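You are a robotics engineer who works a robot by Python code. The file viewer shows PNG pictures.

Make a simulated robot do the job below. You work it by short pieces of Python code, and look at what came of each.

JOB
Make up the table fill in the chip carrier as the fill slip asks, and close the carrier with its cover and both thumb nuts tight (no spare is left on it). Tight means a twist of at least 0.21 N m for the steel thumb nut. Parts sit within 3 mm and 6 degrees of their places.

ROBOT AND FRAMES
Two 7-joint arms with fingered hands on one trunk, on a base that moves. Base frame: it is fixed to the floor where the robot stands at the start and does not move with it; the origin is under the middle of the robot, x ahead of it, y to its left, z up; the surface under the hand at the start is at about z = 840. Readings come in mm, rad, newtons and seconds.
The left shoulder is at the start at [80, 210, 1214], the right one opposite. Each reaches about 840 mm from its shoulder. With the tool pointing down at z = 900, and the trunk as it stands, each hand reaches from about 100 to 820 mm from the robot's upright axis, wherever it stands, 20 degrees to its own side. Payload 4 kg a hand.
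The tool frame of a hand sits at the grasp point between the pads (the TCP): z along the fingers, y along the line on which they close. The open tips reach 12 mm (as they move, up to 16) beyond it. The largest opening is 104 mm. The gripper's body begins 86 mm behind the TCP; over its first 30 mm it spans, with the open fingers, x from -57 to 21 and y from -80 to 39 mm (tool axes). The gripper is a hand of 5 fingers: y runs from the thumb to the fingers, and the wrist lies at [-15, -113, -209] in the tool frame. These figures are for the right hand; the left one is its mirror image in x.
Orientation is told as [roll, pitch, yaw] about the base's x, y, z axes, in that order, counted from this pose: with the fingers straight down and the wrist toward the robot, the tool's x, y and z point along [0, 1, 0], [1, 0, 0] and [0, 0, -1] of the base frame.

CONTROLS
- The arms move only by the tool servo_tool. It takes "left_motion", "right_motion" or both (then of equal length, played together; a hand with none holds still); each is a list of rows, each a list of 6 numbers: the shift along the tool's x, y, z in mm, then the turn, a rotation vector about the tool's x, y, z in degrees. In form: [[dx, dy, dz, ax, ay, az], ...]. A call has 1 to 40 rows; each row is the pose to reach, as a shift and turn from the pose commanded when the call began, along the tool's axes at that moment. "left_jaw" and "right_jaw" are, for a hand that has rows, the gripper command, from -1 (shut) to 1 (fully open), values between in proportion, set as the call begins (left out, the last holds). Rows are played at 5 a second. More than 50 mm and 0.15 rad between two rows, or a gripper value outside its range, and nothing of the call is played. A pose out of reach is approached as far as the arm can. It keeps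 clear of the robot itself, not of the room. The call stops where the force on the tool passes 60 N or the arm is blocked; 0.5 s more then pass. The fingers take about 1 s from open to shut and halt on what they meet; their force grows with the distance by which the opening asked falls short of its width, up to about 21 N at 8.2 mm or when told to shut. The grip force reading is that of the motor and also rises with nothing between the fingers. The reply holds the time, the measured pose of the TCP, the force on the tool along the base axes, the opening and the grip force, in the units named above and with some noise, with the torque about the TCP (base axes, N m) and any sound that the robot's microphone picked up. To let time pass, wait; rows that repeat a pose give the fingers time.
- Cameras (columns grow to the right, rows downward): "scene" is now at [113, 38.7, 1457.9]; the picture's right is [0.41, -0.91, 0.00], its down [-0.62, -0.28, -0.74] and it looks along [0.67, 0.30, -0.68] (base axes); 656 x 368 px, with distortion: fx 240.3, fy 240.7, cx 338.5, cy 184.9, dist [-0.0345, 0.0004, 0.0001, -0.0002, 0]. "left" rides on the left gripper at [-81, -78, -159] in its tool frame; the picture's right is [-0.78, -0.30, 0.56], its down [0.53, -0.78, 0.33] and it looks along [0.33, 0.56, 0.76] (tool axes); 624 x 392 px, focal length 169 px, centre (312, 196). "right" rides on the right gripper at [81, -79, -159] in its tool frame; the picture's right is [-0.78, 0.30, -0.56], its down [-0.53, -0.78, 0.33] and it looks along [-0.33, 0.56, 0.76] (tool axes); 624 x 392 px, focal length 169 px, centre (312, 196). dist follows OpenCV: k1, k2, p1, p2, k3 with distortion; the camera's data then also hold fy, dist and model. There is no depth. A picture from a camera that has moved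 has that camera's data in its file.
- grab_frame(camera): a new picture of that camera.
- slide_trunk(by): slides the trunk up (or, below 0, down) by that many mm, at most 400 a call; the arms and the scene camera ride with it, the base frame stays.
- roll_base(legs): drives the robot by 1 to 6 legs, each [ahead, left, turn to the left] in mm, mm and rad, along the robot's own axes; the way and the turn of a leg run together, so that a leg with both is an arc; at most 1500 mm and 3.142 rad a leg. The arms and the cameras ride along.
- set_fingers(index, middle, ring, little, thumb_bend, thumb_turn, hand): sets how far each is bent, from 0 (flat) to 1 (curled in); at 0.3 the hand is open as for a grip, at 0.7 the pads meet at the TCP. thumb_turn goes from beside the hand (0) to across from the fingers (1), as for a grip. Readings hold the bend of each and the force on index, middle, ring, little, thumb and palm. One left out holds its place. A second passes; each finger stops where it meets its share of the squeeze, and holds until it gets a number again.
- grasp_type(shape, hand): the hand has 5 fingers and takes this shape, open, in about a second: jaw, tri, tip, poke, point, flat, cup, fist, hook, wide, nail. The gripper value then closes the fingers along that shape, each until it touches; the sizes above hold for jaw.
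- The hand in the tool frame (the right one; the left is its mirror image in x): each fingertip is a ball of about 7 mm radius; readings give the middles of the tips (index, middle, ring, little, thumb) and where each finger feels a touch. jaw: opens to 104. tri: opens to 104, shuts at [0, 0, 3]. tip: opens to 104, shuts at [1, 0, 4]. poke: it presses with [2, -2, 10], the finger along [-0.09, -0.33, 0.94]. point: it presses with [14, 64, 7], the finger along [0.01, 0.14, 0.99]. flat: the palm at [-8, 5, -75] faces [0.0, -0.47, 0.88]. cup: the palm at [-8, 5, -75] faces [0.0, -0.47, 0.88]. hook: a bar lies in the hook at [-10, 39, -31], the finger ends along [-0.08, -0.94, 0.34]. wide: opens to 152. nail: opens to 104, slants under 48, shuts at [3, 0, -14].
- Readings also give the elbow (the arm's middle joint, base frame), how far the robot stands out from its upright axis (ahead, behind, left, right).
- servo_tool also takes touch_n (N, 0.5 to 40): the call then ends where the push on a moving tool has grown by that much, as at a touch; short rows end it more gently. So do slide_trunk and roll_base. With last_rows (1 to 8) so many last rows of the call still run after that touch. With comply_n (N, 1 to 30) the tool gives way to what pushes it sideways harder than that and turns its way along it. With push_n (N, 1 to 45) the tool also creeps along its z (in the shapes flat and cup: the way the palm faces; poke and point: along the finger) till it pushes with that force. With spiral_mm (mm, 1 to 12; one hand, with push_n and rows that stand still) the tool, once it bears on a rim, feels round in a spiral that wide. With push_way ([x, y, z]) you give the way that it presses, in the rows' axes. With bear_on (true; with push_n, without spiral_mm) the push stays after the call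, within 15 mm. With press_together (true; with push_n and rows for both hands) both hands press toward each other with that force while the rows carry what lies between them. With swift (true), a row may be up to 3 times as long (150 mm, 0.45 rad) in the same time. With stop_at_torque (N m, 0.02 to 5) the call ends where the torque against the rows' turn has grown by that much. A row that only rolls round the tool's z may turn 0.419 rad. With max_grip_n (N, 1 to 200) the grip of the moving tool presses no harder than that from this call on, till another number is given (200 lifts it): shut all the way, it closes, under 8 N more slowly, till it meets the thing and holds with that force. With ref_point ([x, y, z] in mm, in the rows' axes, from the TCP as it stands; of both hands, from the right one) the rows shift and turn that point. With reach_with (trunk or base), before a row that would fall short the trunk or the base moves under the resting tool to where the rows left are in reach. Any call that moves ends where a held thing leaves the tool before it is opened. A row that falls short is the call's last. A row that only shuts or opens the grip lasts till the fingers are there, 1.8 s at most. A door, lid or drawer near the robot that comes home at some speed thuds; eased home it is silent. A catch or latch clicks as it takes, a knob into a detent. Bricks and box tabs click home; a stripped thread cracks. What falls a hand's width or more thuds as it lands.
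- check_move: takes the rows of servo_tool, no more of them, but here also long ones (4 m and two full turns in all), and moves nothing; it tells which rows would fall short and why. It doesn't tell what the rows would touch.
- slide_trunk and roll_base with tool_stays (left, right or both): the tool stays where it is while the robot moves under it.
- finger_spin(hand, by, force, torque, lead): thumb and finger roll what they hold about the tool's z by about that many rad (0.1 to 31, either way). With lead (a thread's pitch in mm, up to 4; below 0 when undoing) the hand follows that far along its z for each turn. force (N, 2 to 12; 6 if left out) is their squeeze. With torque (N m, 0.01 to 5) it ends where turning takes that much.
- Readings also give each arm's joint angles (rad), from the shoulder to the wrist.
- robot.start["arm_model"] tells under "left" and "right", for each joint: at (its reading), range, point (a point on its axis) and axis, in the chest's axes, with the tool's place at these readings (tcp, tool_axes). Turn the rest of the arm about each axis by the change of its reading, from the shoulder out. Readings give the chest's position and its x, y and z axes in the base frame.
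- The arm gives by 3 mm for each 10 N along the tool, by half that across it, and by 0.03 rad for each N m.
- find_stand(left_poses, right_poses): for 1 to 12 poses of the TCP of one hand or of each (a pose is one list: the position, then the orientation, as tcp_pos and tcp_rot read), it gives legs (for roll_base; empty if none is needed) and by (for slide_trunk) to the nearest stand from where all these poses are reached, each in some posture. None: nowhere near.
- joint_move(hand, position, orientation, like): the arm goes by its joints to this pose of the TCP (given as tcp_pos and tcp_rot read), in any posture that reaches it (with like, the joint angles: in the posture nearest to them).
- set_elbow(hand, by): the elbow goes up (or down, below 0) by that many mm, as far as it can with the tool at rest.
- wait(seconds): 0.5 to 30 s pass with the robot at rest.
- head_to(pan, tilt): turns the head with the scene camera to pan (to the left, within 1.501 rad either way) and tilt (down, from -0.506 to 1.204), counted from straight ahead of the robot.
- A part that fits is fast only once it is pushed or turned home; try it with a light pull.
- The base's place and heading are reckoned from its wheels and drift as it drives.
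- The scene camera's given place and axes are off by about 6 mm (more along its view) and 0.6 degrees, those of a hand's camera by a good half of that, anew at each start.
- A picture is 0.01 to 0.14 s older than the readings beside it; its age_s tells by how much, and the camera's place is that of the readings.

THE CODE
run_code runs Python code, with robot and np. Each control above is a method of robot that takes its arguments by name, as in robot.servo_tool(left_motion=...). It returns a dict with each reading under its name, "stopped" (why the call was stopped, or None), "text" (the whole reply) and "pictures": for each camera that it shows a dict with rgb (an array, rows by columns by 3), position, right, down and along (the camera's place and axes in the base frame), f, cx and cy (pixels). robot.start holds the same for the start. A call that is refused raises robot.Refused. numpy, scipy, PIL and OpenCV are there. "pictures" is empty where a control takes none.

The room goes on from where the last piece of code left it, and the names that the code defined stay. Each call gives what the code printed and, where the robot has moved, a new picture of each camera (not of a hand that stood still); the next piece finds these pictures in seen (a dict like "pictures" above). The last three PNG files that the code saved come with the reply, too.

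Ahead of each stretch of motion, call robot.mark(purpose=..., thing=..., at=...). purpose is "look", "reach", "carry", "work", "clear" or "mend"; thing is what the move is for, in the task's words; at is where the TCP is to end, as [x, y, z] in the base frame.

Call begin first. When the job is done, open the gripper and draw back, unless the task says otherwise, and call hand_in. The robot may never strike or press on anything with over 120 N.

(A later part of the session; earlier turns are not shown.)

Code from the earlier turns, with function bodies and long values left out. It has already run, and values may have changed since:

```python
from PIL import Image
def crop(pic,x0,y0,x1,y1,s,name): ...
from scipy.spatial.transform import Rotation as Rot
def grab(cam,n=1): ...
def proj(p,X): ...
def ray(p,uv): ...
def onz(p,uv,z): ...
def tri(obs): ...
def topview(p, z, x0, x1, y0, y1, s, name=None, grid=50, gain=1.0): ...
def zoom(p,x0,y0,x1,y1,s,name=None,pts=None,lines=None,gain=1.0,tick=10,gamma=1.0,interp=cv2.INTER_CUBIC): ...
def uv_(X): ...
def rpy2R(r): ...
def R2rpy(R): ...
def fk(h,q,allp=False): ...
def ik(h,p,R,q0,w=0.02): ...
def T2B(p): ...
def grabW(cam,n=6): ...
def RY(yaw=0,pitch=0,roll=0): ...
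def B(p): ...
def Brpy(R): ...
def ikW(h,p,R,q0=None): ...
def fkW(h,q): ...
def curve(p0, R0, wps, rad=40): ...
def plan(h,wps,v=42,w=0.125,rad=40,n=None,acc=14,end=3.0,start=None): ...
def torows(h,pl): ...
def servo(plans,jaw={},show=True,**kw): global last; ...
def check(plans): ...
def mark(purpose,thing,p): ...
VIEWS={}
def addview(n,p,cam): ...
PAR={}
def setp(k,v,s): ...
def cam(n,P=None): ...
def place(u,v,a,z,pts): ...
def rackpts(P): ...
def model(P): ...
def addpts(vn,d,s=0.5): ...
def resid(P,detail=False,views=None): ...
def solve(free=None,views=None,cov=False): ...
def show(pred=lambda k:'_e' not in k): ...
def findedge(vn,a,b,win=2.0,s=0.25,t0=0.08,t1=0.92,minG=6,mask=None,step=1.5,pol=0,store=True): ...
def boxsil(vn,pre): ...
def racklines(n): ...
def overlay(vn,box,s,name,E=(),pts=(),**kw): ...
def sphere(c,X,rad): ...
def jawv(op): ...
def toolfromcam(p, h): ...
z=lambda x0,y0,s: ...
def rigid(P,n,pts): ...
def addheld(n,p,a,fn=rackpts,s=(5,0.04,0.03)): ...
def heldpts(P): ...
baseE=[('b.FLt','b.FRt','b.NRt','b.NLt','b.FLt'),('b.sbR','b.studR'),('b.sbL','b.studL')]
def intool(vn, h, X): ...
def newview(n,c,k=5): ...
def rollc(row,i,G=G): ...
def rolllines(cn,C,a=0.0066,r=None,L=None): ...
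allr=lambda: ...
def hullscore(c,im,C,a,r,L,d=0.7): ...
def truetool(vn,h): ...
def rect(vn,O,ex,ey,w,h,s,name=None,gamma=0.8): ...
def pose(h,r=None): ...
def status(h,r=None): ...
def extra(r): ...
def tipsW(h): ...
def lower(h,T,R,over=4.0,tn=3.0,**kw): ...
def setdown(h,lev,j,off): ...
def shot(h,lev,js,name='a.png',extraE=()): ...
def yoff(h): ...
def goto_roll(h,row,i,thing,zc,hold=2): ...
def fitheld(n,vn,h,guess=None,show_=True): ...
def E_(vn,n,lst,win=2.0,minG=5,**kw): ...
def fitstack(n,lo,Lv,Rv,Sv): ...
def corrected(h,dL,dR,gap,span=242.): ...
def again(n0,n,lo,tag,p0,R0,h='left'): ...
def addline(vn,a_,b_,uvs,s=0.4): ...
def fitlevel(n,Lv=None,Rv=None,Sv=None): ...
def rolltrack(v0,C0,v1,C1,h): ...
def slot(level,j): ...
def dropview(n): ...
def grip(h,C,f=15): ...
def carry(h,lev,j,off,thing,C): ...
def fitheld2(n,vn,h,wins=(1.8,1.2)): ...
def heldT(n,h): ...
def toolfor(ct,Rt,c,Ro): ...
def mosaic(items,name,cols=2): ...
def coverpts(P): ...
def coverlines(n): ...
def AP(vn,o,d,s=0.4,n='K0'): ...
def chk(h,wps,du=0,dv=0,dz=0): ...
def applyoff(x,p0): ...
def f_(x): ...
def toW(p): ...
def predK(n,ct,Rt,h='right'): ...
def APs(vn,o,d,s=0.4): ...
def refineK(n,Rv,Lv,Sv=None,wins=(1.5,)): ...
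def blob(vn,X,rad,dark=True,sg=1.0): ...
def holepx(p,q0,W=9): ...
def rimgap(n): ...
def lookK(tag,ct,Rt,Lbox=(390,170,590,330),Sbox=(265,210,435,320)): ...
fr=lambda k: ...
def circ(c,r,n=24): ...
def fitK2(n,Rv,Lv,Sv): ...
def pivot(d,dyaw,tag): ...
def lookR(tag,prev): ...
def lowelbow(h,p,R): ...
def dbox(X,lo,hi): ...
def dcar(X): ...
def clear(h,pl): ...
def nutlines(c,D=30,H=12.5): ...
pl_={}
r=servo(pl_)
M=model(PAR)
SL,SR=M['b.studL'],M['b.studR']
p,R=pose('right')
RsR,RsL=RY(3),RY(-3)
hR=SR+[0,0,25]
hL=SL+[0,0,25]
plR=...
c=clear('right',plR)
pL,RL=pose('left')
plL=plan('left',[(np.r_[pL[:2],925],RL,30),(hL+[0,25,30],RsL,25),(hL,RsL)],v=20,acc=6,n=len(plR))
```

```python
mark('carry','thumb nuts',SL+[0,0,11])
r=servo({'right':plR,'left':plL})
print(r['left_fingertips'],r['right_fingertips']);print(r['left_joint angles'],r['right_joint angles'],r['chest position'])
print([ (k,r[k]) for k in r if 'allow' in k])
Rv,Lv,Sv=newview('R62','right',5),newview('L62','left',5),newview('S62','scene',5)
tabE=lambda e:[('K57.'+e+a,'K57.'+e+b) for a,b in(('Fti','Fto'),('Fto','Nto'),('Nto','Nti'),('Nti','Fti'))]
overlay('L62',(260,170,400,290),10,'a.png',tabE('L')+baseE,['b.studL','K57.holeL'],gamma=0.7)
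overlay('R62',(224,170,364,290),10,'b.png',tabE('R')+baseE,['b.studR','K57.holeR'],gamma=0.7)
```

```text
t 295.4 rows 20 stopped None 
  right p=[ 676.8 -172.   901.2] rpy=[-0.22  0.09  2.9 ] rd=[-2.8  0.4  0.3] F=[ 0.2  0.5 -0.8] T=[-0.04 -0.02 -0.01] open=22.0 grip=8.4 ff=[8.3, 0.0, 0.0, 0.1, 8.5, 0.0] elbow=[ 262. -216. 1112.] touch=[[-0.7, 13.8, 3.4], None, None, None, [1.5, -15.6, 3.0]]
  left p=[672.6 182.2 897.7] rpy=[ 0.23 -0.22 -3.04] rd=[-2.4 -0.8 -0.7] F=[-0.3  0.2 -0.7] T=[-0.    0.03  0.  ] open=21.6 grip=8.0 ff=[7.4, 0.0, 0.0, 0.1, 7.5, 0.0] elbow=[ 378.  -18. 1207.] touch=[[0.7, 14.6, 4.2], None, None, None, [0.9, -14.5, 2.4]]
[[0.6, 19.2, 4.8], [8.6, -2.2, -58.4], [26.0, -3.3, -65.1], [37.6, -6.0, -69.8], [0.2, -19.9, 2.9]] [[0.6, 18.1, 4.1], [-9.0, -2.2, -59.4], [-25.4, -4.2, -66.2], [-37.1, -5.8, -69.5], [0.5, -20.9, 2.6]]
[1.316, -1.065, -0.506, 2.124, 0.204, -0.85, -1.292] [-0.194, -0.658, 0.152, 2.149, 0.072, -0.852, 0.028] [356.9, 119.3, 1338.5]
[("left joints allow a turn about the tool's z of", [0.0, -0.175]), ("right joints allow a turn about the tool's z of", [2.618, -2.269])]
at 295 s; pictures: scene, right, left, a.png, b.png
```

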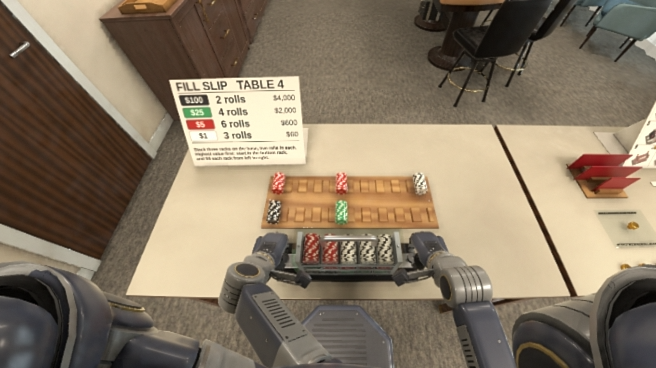

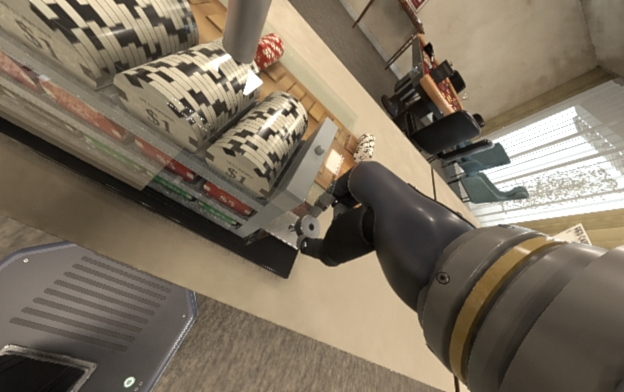

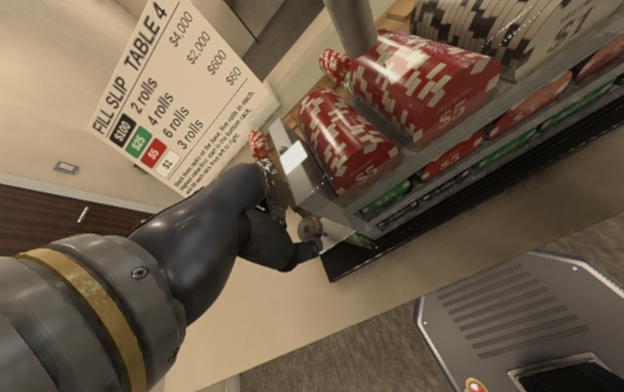

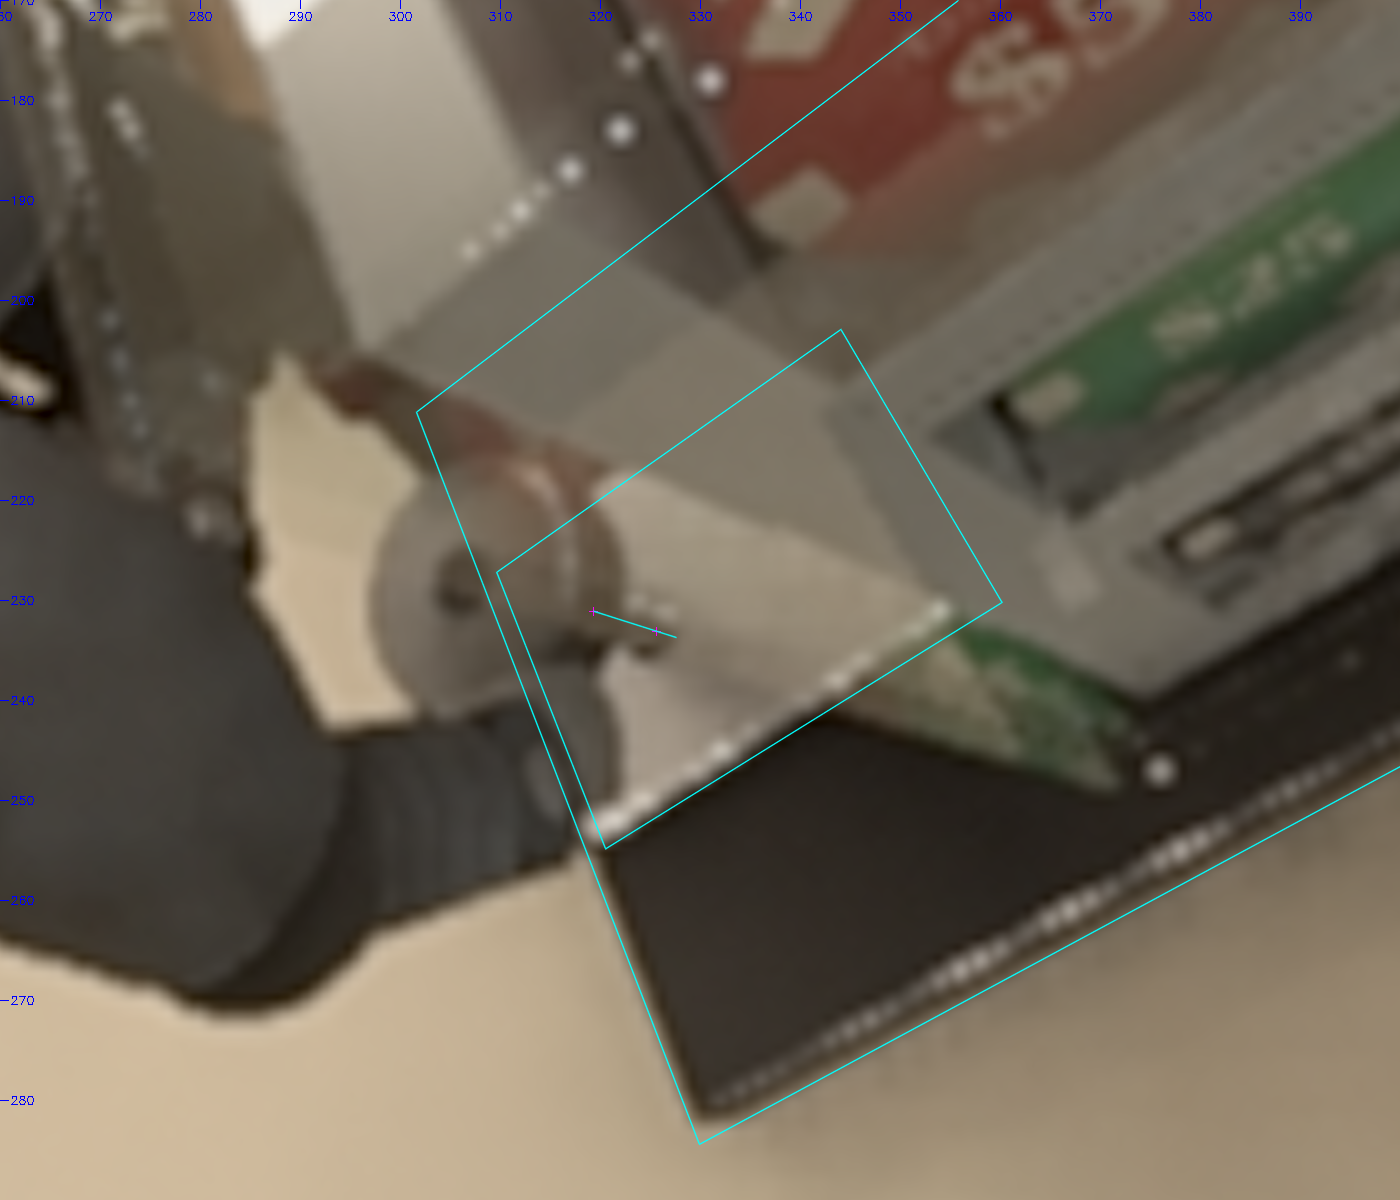

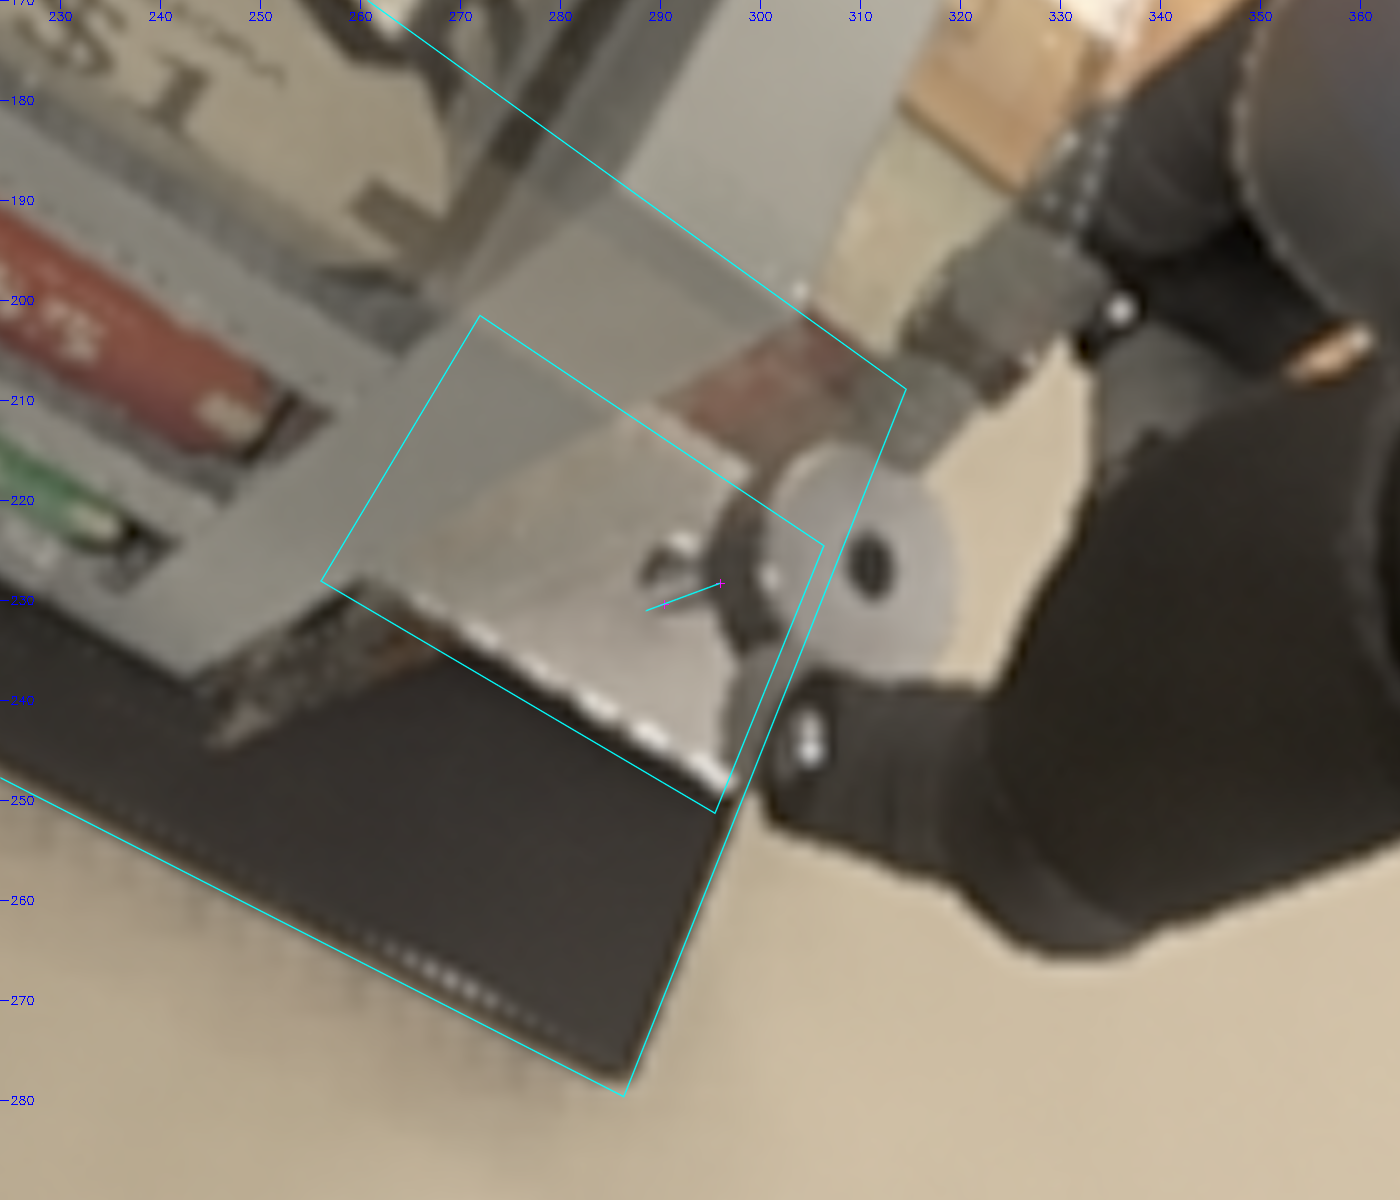

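```python
def camtool(vn,h):
    # camera in the tool frame (mount correction included)
    P0={k:(0. if '_e' in k else v) for k,v in PAR.items()};c0=dict(cam(vn,P0));t,R=toolfromcam(VIEWS[vn],h)
    c0['position']=R.T@(c0['position']-t)
    for k in('right','down','along'): c0[k]=R.T@c0[k]
    return c0
def nutT(x,D=28,H=12):
    Rn=Rot.from_rotvec([x[3],x[4],0]).as_matrix();a=np.linspace(0,2*np.pi,49)
    ring=lambda r,zz:np.c_[r*np.cos(a),r*np.sin(a),np.full(len(a),zz)]@Rn.T+x[:3]
    return [ring(D/2,-H/2),ring(D/2,H/2),ring(4,-H/2)]
def nutmos(items,name,s=14,g=0.7):
    ims=[]
    for vn,hh,x in items:
        b=(285,205,335,250) if hh=='left' else(285,205,335,250)
        ims.append(zoom(camtool(vn,hh),*b,s,gamma=g,lines=None if x is None else nutT(np.array(x,float))))
    cols=2;H,W=ims[0].shape[:2];o=np.zeros((H*((len(ims)+1)//2),W*2,3),np.uint8)
    for i,im in enumerate(ims): o[H*(i//2):H*(i//2+1),W*(i%2):W*(i%2+1)]=im
    Image.fromarray(o).save(name)
for vn,hh,uv in(('L60','left',(306.4,228.1)),('L61','left',(306.4,227.8)),('L62','left',(305.9,228.8)),('R60','right',(312.6,225.9)),('R61','right',(312.3,226.2)),('R62','right',(311.0,226.7))):
    print(vn,onz(camtool(vn,hh),np.array(uv),-0.8).round(1))
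nutmos([('R61','right',[0,-1,5.2,0,0]),('R62','right',[0,-1,5.2,0,0]),('R61','right',None),('R62','right',None)],'b.png')
nutmos([('L61','left',[0,-1,5.2,0,0]),('L62','left',[0,-1,5.2,0,0]),('L61','left',None),('L62','left',None)],'a.png')
```

```text
L60 [ 2.  -0.9 -0.8]
L61 [ 1.9 -0.5 -0.8]
L62 [ 2.9 -1.3 -0.8]
R60 [-2.2 -1.5 -0.8]
R61 [-1.9 -2.  -0.8]
R62 [-0.5 -3.4 -0.8]
at 295 s; pictures: b.png, a.png
```

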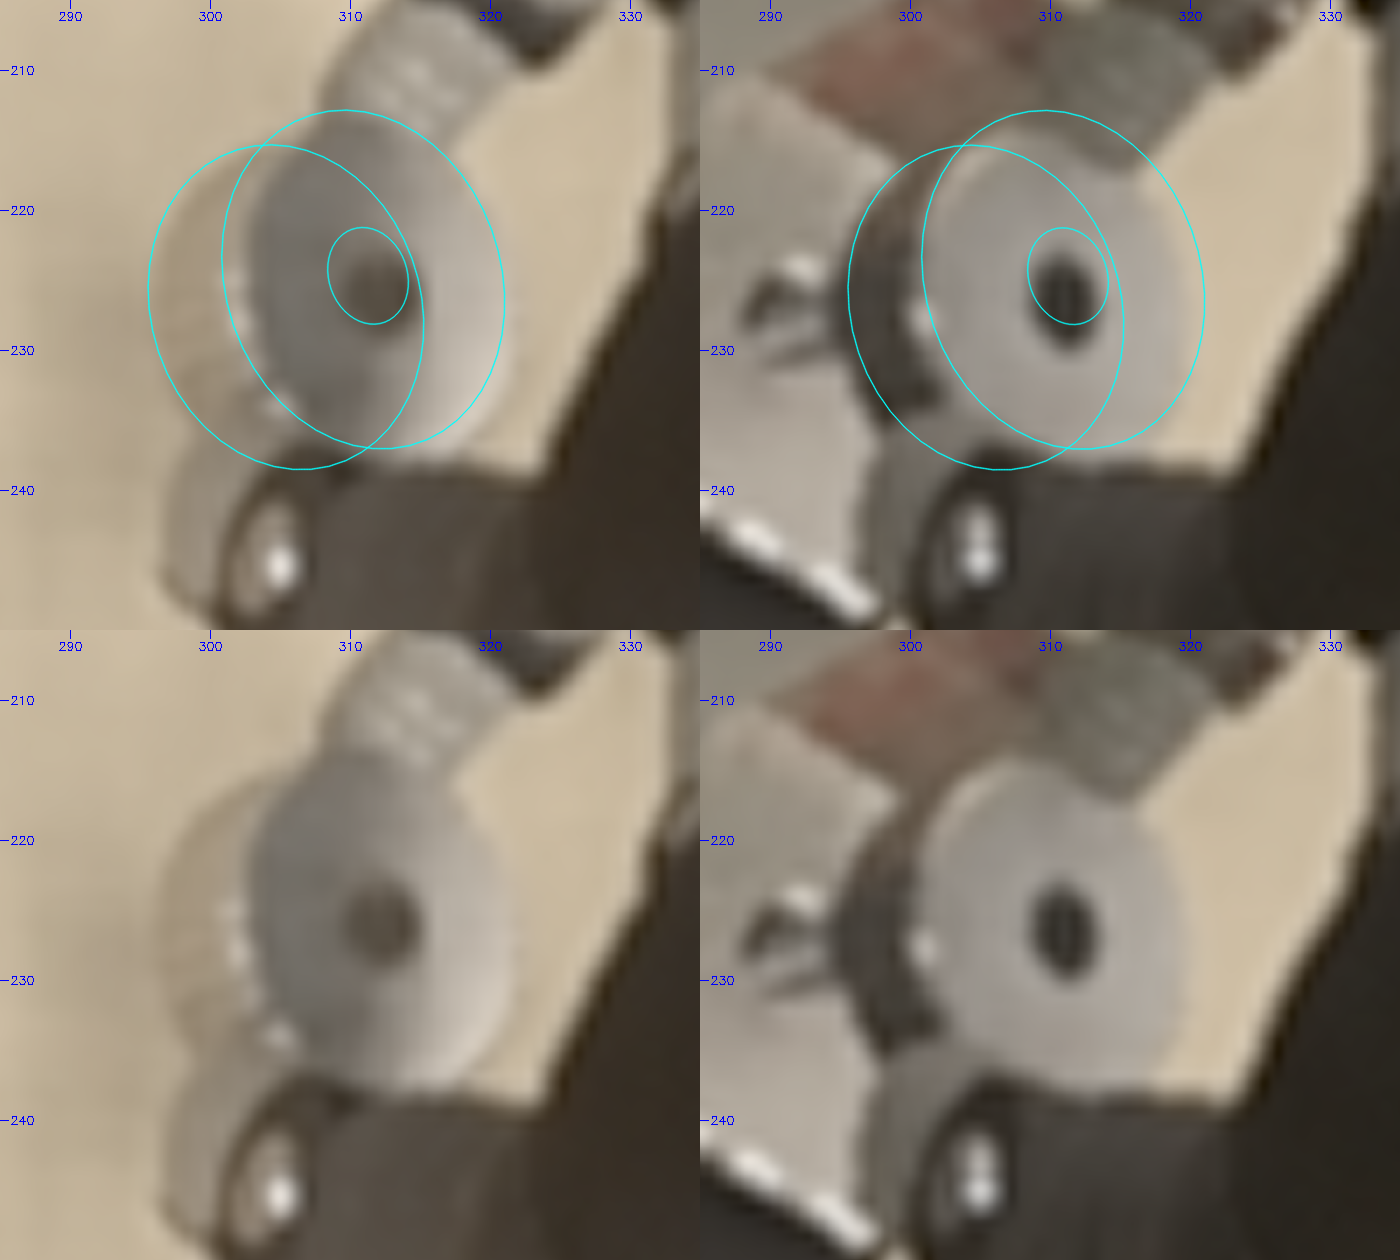

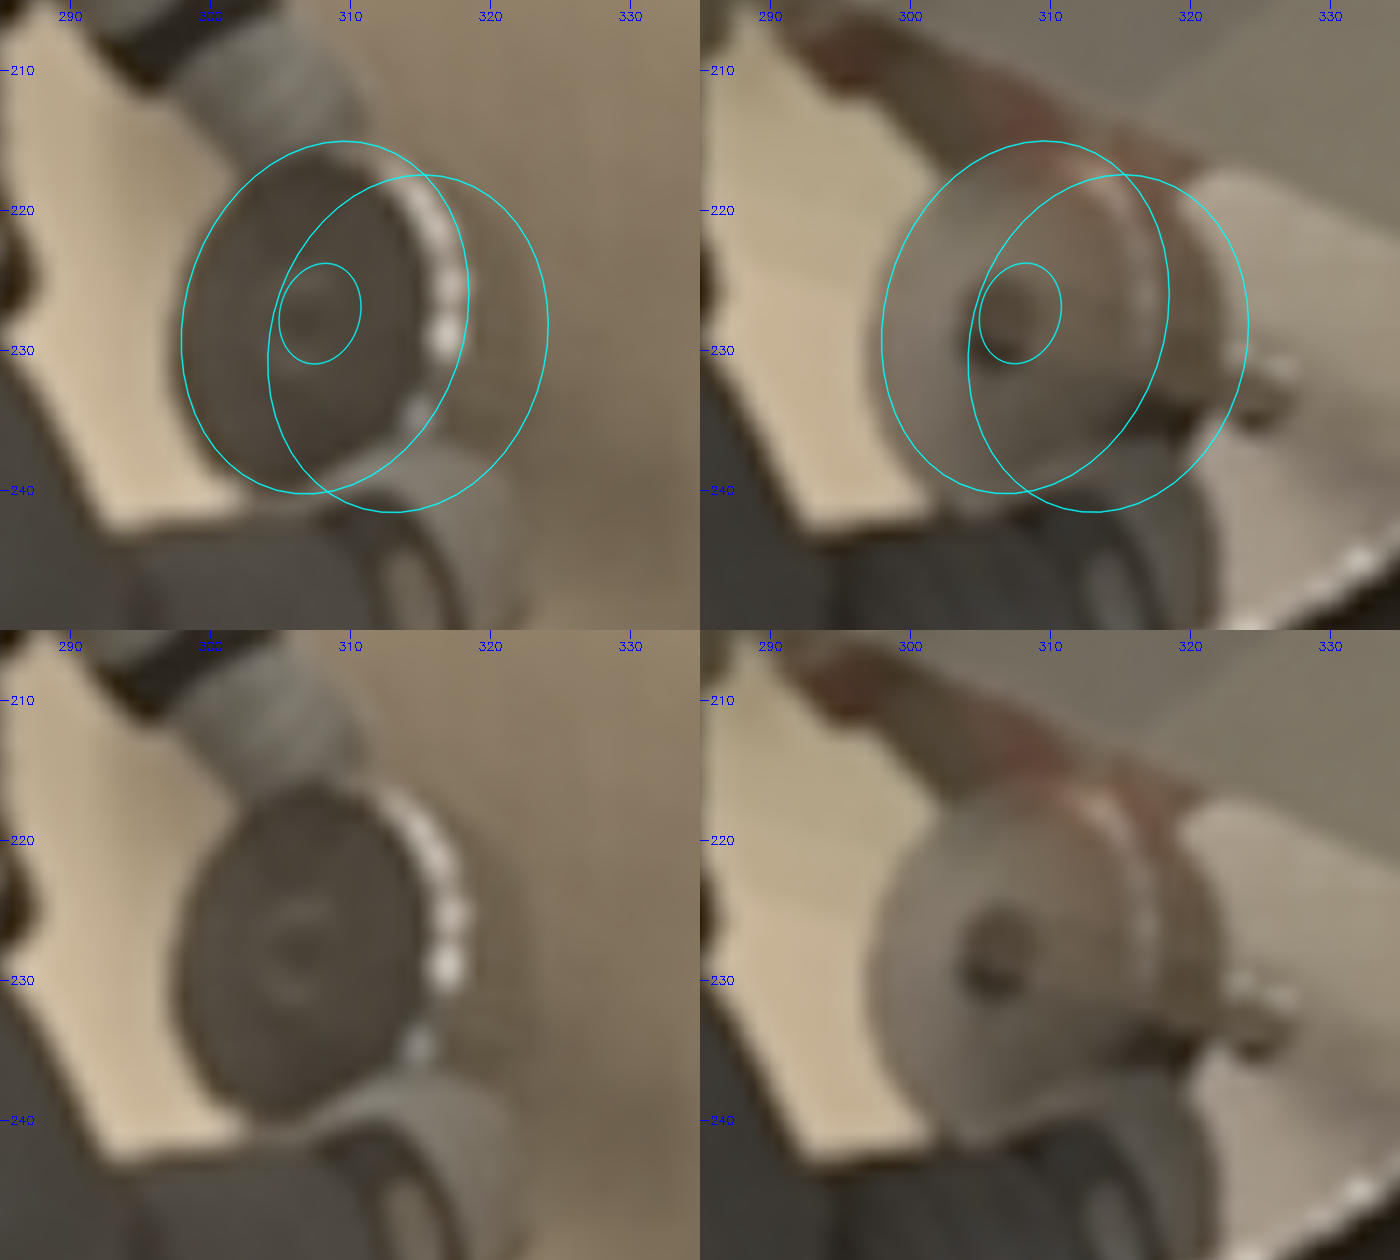

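```python
from PIL import Image
for c in ('scene','left','right'):
    im=robot.grab_frame(camera=c)['pictures'][c]['rgb']
    Image.fromarray(np.array(im)).resize((im.shape[1]*2,im.shape[0]*2),Image.LANCZOS).save(f'/tmp/cur_{c}.png')
```

```text
at 295 s; pictures: cur_scene.png, cur_left.png, cur_right.png
```

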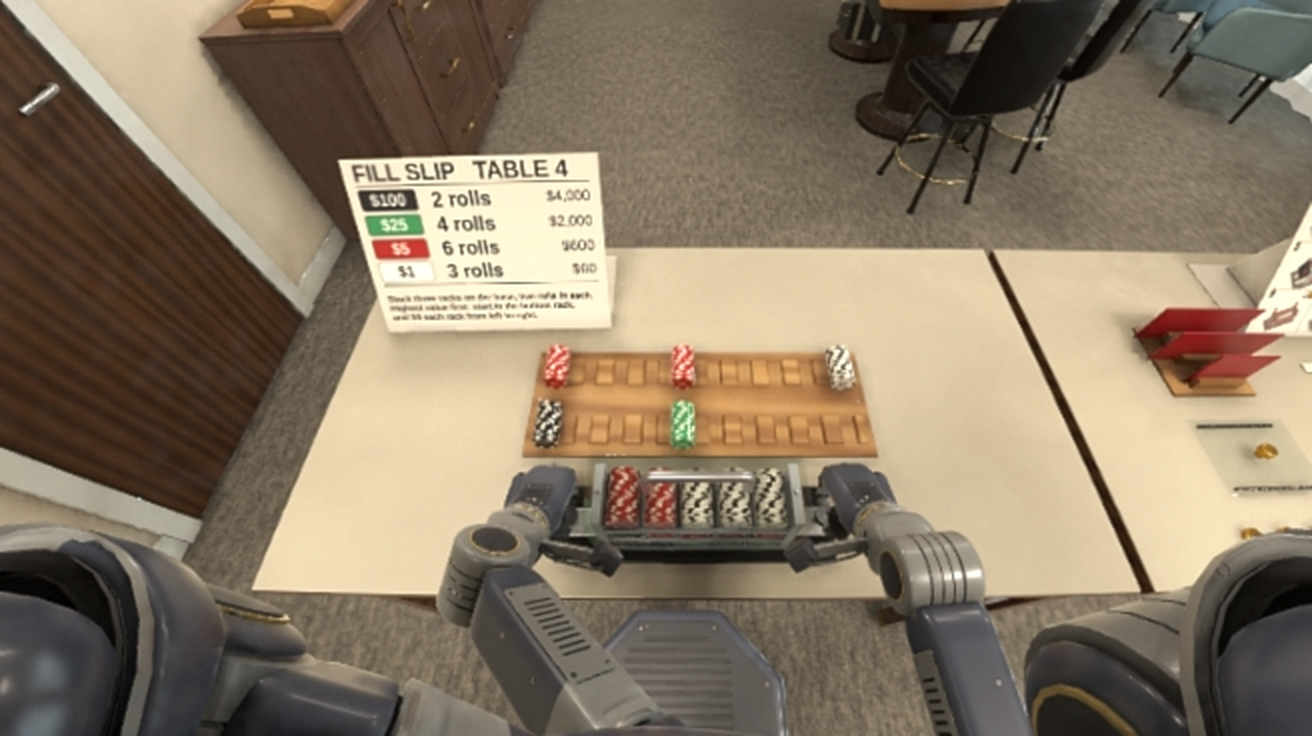

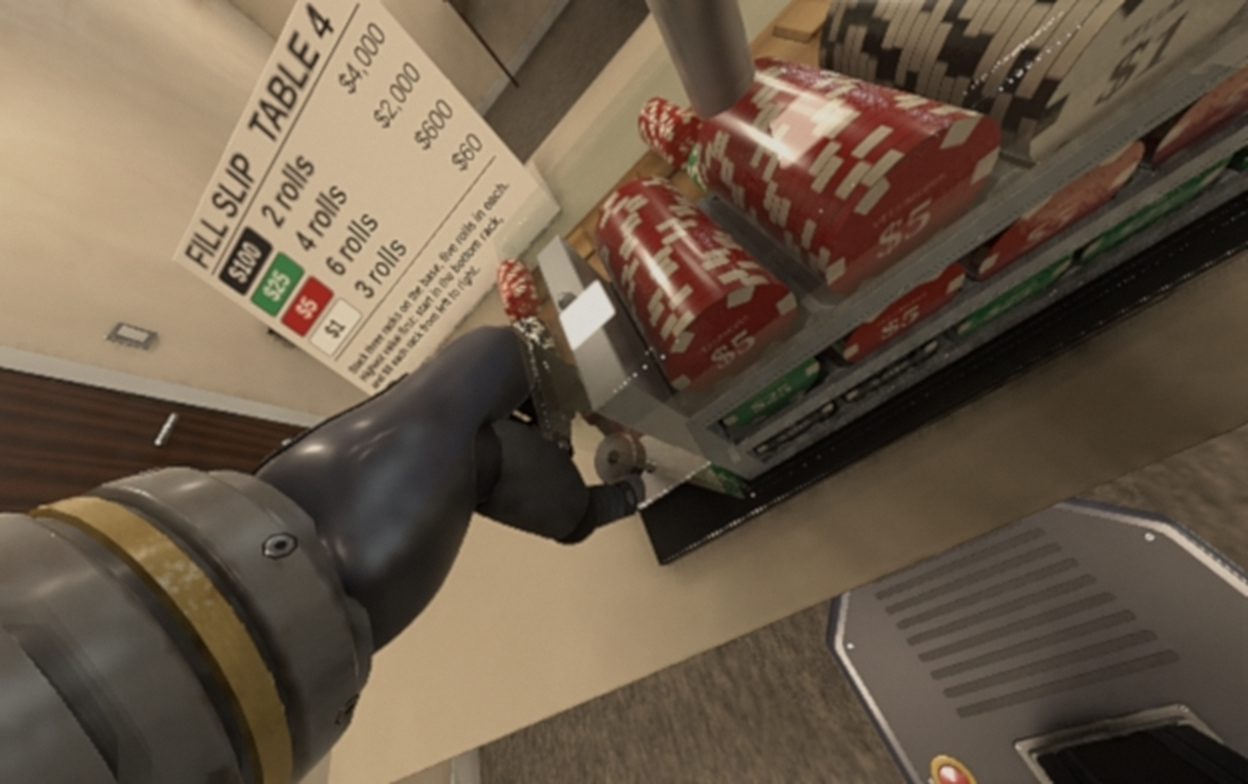

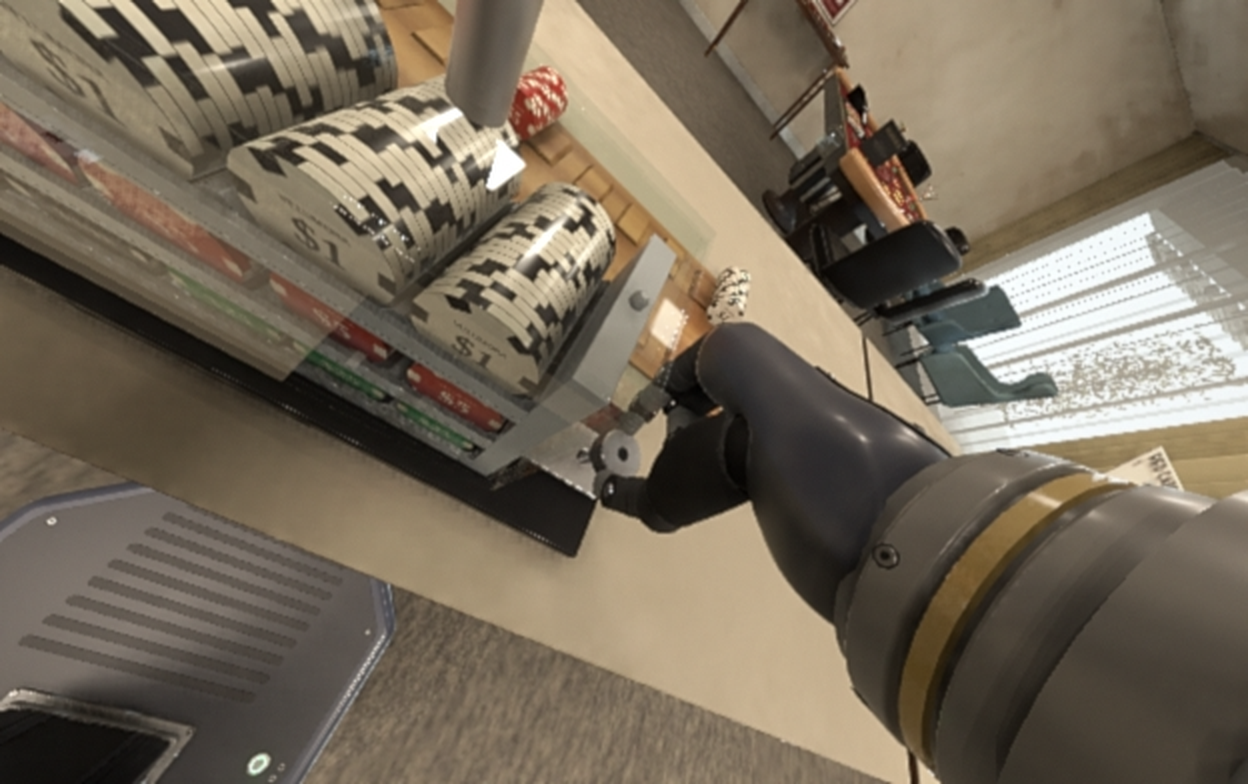

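```python
pl0,Rl0=pose('left')
mark('carry','left thumb nut',pl0)
r=robot.set_elbow(hand='left',by=-100);last=r
print(r['stopped'],extra(r))
print(status('left'));print(status('right'))
print(r['left_joint angles'],r["left joints allow a turn about the tool's z of"],r['chest position'])
```

```text
None left hand out of reach, approached as far as the arm can: row 1
left p=[672.6 182.1 897.7] rpy=[ 0.22 -0.22 -3.03] rd=[-2.4 -0.8 -0.7] F=[ 0.9  0.3 -0.9] T=[-0.04 -0.    0.  ] open=21.6 grip=7.6 ff=[7.5, 0.1, 0.1, 0.1, 7.6, 0.2] elbow=[ 378.  -18. 1207.] touch=[[1.2, 14.4, 3.5], None, None, None, [0.2, -14.9, 3.0]]
right p=[ 676.5 -171.6  901.6] rpy=[-0.22  0.07  2.9 ] rd=[-2.7  0.4  0.3] F=[-0.3  0.1 -0.3] T=[-0.02 -0.04  0.  ] open=22.0 grip=7.9 ff=[8.4, 0.1, 0.0, 0.0, 8.4, 0.0] elbow=[ 262. -216. 1112.] touch=[[-0.1, 13.0, 4.1], None, None, None, [0.7, -16.1, 3.5]]
Traceback (most recent call last):
  File "code129", line 6, in <module>
    print(r['left_joint angles'],r["left joints allow a turn about the tool's z of"],r['chest position'])
                                 ~^^^^^^^^^^^^^^^^^^^^^^^^^^^^^^^^^^^^^^^^^^^^^^^^^^
KeyError: "left joints allow a turn about the tool's z of"
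at 296 s; pictures: scene
```

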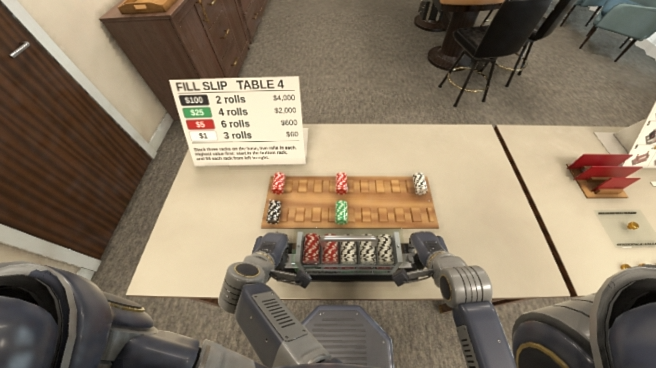

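```python
print(last['text'])
am=robot.start['arm_model']
import pprint
pprint.pprint(am,width=200)
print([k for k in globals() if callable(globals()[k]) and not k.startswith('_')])
```

```text
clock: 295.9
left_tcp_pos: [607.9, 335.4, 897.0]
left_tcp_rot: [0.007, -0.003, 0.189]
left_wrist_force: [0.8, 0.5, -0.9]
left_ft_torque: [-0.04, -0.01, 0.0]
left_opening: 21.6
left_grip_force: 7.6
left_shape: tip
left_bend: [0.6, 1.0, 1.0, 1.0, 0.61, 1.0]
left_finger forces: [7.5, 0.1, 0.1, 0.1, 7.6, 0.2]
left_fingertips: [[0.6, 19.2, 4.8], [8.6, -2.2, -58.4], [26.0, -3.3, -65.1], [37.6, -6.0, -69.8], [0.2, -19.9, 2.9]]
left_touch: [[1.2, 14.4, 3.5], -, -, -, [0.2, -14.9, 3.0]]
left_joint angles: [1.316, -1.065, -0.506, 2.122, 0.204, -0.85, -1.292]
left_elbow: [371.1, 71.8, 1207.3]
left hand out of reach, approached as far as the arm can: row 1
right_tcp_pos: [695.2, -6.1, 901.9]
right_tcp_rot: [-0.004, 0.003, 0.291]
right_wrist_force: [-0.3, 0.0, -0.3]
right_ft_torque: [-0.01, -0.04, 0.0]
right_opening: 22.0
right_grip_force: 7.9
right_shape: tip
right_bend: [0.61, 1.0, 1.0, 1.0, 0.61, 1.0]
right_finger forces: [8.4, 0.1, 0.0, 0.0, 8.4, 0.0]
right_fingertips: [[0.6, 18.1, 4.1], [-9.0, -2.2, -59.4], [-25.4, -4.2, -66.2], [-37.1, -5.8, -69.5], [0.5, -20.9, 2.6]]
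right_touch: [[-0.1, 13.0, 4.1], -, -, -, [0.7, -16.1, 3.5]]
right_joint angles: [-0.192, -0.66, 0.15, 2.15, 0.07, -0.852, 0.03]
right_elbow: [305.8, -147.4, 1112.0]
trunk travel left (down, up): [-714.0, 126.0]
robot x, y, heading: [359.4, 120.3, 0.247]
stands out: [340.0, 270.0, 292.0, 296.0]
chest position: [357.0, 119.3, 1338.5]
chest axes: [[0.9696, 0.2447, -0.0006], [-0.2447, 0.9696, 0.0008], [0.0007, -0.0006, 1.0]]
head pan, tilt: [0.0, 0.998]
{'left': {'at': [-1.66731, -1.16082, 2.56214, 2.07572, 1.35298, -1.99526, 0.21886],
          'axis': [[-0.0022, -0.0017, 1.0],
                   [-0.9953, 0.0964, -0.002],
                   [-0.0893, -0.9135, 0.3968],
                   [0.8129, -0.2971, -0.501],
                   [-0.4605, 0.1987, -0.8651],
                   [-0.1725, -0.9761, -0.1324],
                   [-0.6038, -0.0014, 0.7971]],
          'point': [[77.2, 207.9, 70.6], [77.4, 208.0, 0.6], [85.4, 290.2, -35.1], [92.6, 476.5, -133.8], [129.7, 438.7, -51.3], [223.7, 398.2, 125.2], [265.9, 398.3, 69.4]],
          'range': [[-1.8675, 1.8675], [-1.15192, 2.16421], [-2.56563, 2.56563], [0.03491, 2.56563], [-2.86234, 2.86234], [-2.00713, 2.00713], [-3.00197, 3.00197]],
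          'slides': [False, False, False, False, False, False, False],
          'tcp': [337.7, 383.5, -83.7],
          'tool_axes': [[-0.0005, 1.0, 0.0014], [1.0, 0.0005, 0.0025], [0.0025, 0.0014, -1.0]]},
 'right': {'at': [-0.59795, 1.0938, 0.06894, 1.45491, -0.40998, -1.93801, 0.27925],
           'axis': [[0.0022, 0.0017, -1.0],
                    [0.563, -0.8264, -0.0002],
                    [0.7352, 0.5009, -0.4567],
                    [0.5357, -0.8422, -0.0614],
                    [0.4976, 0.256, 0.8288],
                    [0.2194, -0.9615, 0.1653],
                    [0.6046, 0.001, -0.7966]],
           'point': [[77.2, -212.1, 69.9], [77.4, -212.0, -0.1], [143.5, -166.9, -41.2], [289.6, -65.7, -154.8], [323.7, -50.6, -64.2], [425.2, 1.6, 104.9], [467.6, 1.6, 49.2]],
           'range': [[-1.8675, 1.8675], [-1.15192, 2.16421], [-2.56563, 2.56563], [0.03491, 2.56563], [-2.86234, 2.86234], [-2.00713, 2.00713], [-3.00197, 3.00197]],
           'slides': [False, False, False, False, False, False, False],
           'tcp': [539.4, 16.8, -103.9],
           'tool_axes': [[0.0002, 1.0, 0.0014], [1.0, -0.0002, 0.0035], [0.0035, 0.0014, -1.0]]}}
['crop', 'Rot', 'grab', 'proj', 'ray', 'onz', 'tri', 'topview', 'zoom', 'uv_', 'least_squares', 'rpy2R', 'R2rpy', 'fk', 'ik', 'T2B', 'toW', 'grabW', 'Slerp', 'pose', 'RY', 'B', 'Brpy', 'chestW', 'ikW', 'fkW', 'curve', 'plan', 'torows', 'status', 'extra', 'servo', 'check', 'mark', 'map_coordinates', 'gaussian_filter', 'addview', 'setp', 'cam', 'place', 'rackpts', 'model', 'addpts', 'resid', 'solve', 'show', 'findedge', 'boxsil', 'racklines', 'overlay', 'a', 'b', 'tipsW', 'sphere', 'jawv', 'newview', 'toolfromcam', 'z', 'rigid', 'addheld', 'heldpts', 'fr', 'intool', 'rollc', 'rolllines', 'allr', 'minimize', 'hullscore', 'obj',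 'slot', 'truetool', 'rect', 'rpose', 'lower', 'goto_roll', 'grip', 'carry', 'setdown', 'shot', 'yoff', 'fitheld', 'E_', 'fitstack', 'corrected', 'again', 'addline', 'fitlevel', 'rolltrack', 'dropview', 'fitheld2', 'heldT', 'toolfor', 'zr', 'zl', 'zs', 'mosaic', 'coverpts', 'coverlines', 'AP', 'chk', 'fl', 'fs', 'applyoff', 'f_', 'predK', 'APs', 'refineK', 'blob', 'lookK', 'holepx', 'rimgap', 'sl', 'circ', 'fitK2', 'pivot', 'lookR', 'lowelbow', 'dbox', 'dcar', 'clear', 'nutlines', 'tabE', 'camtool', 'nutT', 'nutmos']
at 296 s; pictures: none, as the robot has not moved
```

```python
q=np.array(last['left_joint angles']);T0,A0=fk('left',q)
def J(q):
    T,A=fk('left',q);Jm=[]
    for i in range(7):
        d=q.copy();d[i]+=1e-5;T2,A2=fk('left',d)
        Jm.append(np.r_[(T2-T),Rot.from_matrix(A2@A.T).as_rotvec()*200]/1e-5)
    return np.array(Jm).T
def trace(q,sgn,n=120):
    q=q.copy();prev=None;out=[]
    for k in range(n):
        Jm=J(q);nv=np.linalg.svd(Jm)[2][-1]
        if prev is None: nv*=sgn*np.sign(nv[0])
        elif nv@prev<0: nv=-nv
        prev=nv;q=q+0.05*nv
        for _ in range(3):
            T,A=fk('left',q);e=np.r_[T0-T,Rot.from_matrix(A0@A.T).as_rotvec()*200];q=q+np.linalg.pinv(J(q))@e
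        out.append(q.copy())
    return out
for sg in(-1,1):
    print('dir',sg)
    for k,qq in enumerate(trace(q,sg,70 if sg<0 else 20)):
        if k%3==0:
            T,R,pts=fkW('left',qq);print(k,qq.round(2),pts[3].round(0))
print(fkW('left',q)[2].round(0));print(fkW('right',np.array(last['right_joint angles']))[2].round(0))
```

```text
dir -1
0 [ 1.29 -1.05 -0.51  2.12  0.2  -0.84 -1.25] [ 368.  -16. 1205.]
3 [ 1.2  -1.01 -0.51  2.12  0.17 -0.83 -1.14] [ 349.   -3. 1194.]
6 [ 1.12 -0.97 -0.51  2.12  0.14 -0.82 -1.03] [ 331.   12. 1183.]
9 [ 1.03 -0.93 -0.5   2.12  0.11 -0.81 -0.92] [ 315.   29. 1173.]
12 [ 0.94 -0.89 -0.49  2.12  0.07 -0.8  -0.81] [ 301.   47. 1164.]
15 [ 0.85 -0.86 -0.48  2.12  0.04 -0.79 -0.7 ] [ 288.   66. 1155.]
18 [ 0.76 -0.82 -0.46  2.12  0.01 -0.79 -0.6 ] [ 278.   86. 1147.]
21 [ 0.67 -0.79 -0.44  2.12 -0.02 -0.79 -0.49] [ 270.  106. 1140.]
24 [ 0.57 -0.76 -0.41  2.12 -0.05 -0.8  -0.39] [ 263.  127. 1133.]
27 [ 0.47 -0.73 -0.38  2.12 -0.08 -0.8  -0.29] [ 258.  148. 1128.]
30 [ 0.37 -0.71 -0.34  2.12 -0.11 -0.81 -0.19] [ 255.  169. 1122.]
33 [ 0.27 -0.68 -0.3   2.12 -0.14 -0.82 -0.09] [ 253.  191. 1118.]
36 [ 0.16 -0.66 -0.26  2.12 -0.16 -0.83 -0.  ] [ 253.  211. 1115.]
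39 [ 0.06 -0.65 -0.21  2.12 -0.19 -0.84  0.09] [ 255.  232. 1112.]
42 [-0.05 -0.64 -0.16  2.12 -0.21 -0.85  0.17] [ 258.  252. 1109.]
45 [-0.16 -0.63 -0.11  2.12 -0.22 -0.86  0.26] [ 262.  272. 1108.]
48 [-0.27 -0.62 -0.06  2.12 -0.24 -0.88  0.34] [ 267.  292. 1107.]
51 [-0.38 -0.62 -0.    2.12 -0.26 -0.9   0.42] [ 274.  311. 1107.]
54 [-0.5  -0.62  0.05  2.12 -0.27 -0.91  0.5 ] [ 282.  329. 1107.]
57 [-0.61 -0.63  0.11  2.12 -0.28 -0.93  0.58] [ 292.  347. 1108.]
60 [-0.72 -0.64  0.16  2.12 -0.29 -0.95  0.66] [ 303.  365. 1110.]
63 [-0.84 -0.65  0.21  2.12 -0.3  -0.97  0.74] [ 315.  382. 1112.]
66 [-0.95 -0.67  0.26  2.12 -0.3  -0.99  0.82] [ 329.  399. 1115.]
69 [-1.06 -0.69  0.31  2.12 -0.31 -1.01  0.91] [ 345.  415. 1119.]
dir 1
0 [ 1.34 -1.08 -0.5   2.12  0.21 -0.86 -1.33] [ 382.  -24. 1212.]
3 [ 1.43 -1.12 -0.49  2.12  0.24 -0.88 -1.44] [ 405.  -34. 1224.]
6 [ 1.52 -1.16 -0.48  2.12  0.26 -0.9  -1.55] [ 428.  -42. 1235.]
9 [ 1.6  -1.2  -0.46  2.12  0.27 -0.92 -1.66] [ 453.  -47. 1247.]
12 [ 1.69 -1.24 -0.44  2.12  0.29 -0.95 -1.77] [ 479.  -49. 1259.]
15 [ 1.78 -1.28 -0.42  2.12  0.3  -0.97 -1.88] [ 506.  -48. 1270.]
18 [ 1.87 -1.32 -0.39  2.12  0.31 -1.   -1.99] [ 532.  -44. 1282.]
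[[ 451.  239. 1409.]
 [ 451.  240. 1339.]
 [ 432.  163. 1295.]
 [ 375.  -20. 1208.]
 [ 431.   58. 1187.]
 [ 554.  199. 1106.]
 [ 596.  197. 1050.]]
[[ 454. -181. 1408.]
 [ 454. -180. 1338.]
 [ 400. -191. 1267.]
 [ 258. -216. 1113.]
 [ 355. -207. 1126.]
 [ 558. -192. 1111.]
 [ 600. -191. 1055.]]
at 296 s; pictures: none, as the robot has not moved
```

```python
for rows in ([[0,0,14,0,0,0]],[[0,0,30,0,0,0]],[[0,0,28,0,0,0],[0,0,28,0,0,8],[0,0,28,0,0,16]],[[0,0,0,0,0,5]],[[0,0,0,0,0,-5]],[[0,0,0,0,0,12]],[[0,0,28,0,0,0],[0,0,28,0,0,-8],[0,0,28,0,0,-16]],[[0,0,-60,0,0,0]],[[60,0,-60,0,0,0]]):
    print(rows,'->',robot.check_move(left_motion=rows)['text'].replace('\n',' | '))
```

```text
[[0, 0, 14, 0, 0, 0]] -> every row is in reach | left fingertips at the last pose, as now bent (base frame): [[626.0, 339.0, 877.0], [602.0, 343.0, 941.0], [598.0, 360.0, 947.0], [594.0, 370.0, 952.0], [587.0, 331.0, 879.0]]
[[0, 0, 30, 0, 0, 0]] -> every row is in reach | left fingertips at the last pose, as now bent (base frame): [[626.0, 339.0, 861.0], [602.0, 343.0, 925.0], [598.0, 360.0, 931.0], [594.0, 370.0, 936.0], [587.0, 331.0, 863.0]]
[[0, 0, 28, 0, 0, 0], [0, 0, 28, 0, 0, 8], [0, 0, 28, 0, 0, 16]] -> every row is in reach | left fingertips at the last pose, as now bent (base frame): [[626.0, 333.0, 863.0], [605.0, 344.0, 927.0], [605.0, 361.0, 933.0], [604.0, 372.0, 938.0], [587.0, 337.0, 865.0]]
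[[0, 0, 0, 0, 0, 5]] -> every row is in reach | left fingertips at the last pose, as now bent (base frame): [[626.0, 337.0, 891.0], [603.0, 343.0, 955.0], [600.0, 360.0, 961.0], [597.0, 371.0, 966.0], [587.0, 333.0, 893.0]]
[[0, 0, 0, 0, 0, -5]] -> every row is in reach | left fingertips at the last pose, as now bent (base frame): [[625.0, 340.0, 891.0], [602.0, 343.0, 955.0], [596.0, 359.0, 961.0], [591.0, 369.0, 966.0], [588.0, 330.0, 893.0]]
[[0, 0, 0, 0, 0, 12]] -> every row is in reach | left fingertips at the last pose, as now bent (base frame): [[626.0, 335.0, 891.0], [604.0, 344.0, 955.0], [603.0, 361.0, 961.0], [602.0, 372.0, 966.0], [587.0, 335.0, 893.0]]
[[0, 0, 28, 0, 0, 0], [0, 0, 28, 0, 0, -8], [0, 0, 28, 0, 0, -16]] -> every row is in reach | left fingertips at the last pose, as now bent (base frame): [[624.0, 344.0, 863.0], [600.0, 342.0, 927.0], [592.0, 356.0, 933.0], [585.0, 365.0, 938.0], [589.0, 326.0, 865.0]]
[[0, 0, -60, 0, 0, 0]] -> every row is in reach | left fingertips at the last pose, as now bent (base frame): [[626.0, 338.0, 951.0], [602.0, 343.0, 1015.0], [598.0, 359.0, 1021.0], [594.0, 370.0, 1026.0], [587.0, 331.0, 953.0]]
[[60, 0, -60, 0, 0, 0]] -> every row is in reach | left fingertips at the last pose, as now bent (base frame): [[614.0, 397.0, 951.0], [591.0, 402.0, 1015.0], [587.0, 418.0, 1021.0], [583.0, 429.0, 1026.0], [576.0, 390.0, 953.0]]
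at 296 s; pictures: scene
```

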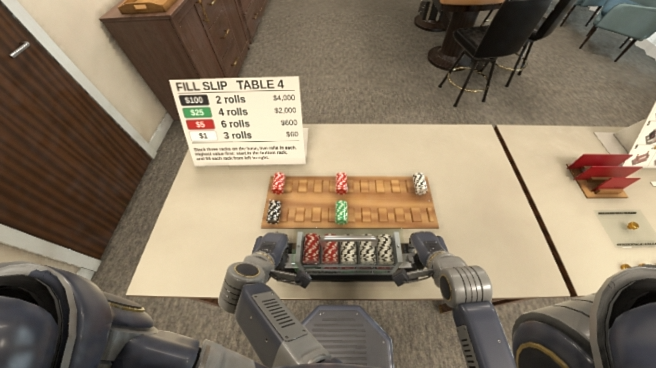

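```python
newview('L63','left',8);newview('R63','right',8);newview('S63','scene',6)
print(baseE)
print([k for k in model(PAR) if k.startswith('K57')])
print({k:round(PAR[k],2) for k in PAR if k.startswith(('b_','K57','stud','zt','c_','k_','K_'))})
M=model(PAR)
def locallines(e):
    L=[[M[a],M[b]] for a,b in tabE(e)]
    L+=[[M['b.F'+e+'t'],M['b.N'+e+'t'],M['b.N'+('R' if e=='L' else 'L')+'t']],[M['b.N'+e+'t'],M['b.N'+e+'b'],M['b.N'+('R' if e=='L' else 'L')+'b']]]
    L+=[circ(M['b.stud'+e],3.5),circ(M['K57.hole'+e],5)]
    return L
mosaic([('L63',(285,200,375,290),7,None),('L63',(285,200,375,290),7,dict(lines=locallines('L'))),('R63',(245,200,335,290),7,None),('R63',(245,200,335,290),7,dict(lines=locallines('R')))],'/tmp/m.png')
```

```text
[('b.FLt', 'b.FRt', 'b.NRt', 'b.NLt', 'b.FLt'), ('b.sbR', 'b.studR'), ('b.sbL', 'b.studL')]
['K57.holeL', 'K57.hbL', 'K57.postL', 'K57.barL', 'K57.LFto', 'K57.LFti', 'K57.LFtb', 'K57.LFtj', 'K57.LFb', 'K57.LFt', 'K57.LNto', 'K57.LNti', 'K57.LNtb', 'K57.LNtj', 'K57.LNb', 'K57.LNt', 'K57.holeR', 'K57.hbR', 'K57.postR', 'K57.barR', 'K57.RFto', 'K57.RFti', 'K57.RFtb', 'K57.RFtj', 'K57.RFb', 'K57.RFt', 'K57.RNto', 'K57.RNti', 'K57.RNtb', 'K57.RNtj', 'K57.RNb', 'K57.RNt', 'K57.bar']
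{'zt': np.float64(842.31), 'b_u': np.float64(673.12), 'b_v': np.float64(7.34), 'b_a': np.float64(0.01), 'b_h': np.float64(10.9), 'b_l': np.float64(199.28), 'b_w': np.float64(54.14), 'stud': np.float64(175.24), 'studh': np.float64(20.56), 'c_w': np.float64(42.79), 'c_l': np.float64(134.37), 'c_h': np.float64(147.69), 'c_tz': np.float64(5.23), 'c_tw': np.float64(20.46), 'c_to': np.float64(193.8), 'c_hl': np.float64(59.99), 'c_hz': np.float64(188.05), 'c_hole': np.float64(175.36), 'K57_u': 673.1, 'K57_v': 7.3, 'K57_z': 853.2, 'K57_a': 0.01, 'K57_rx': 0.0, 'K57_ry': 0.0}
at 296 s; pictures: m.png
```

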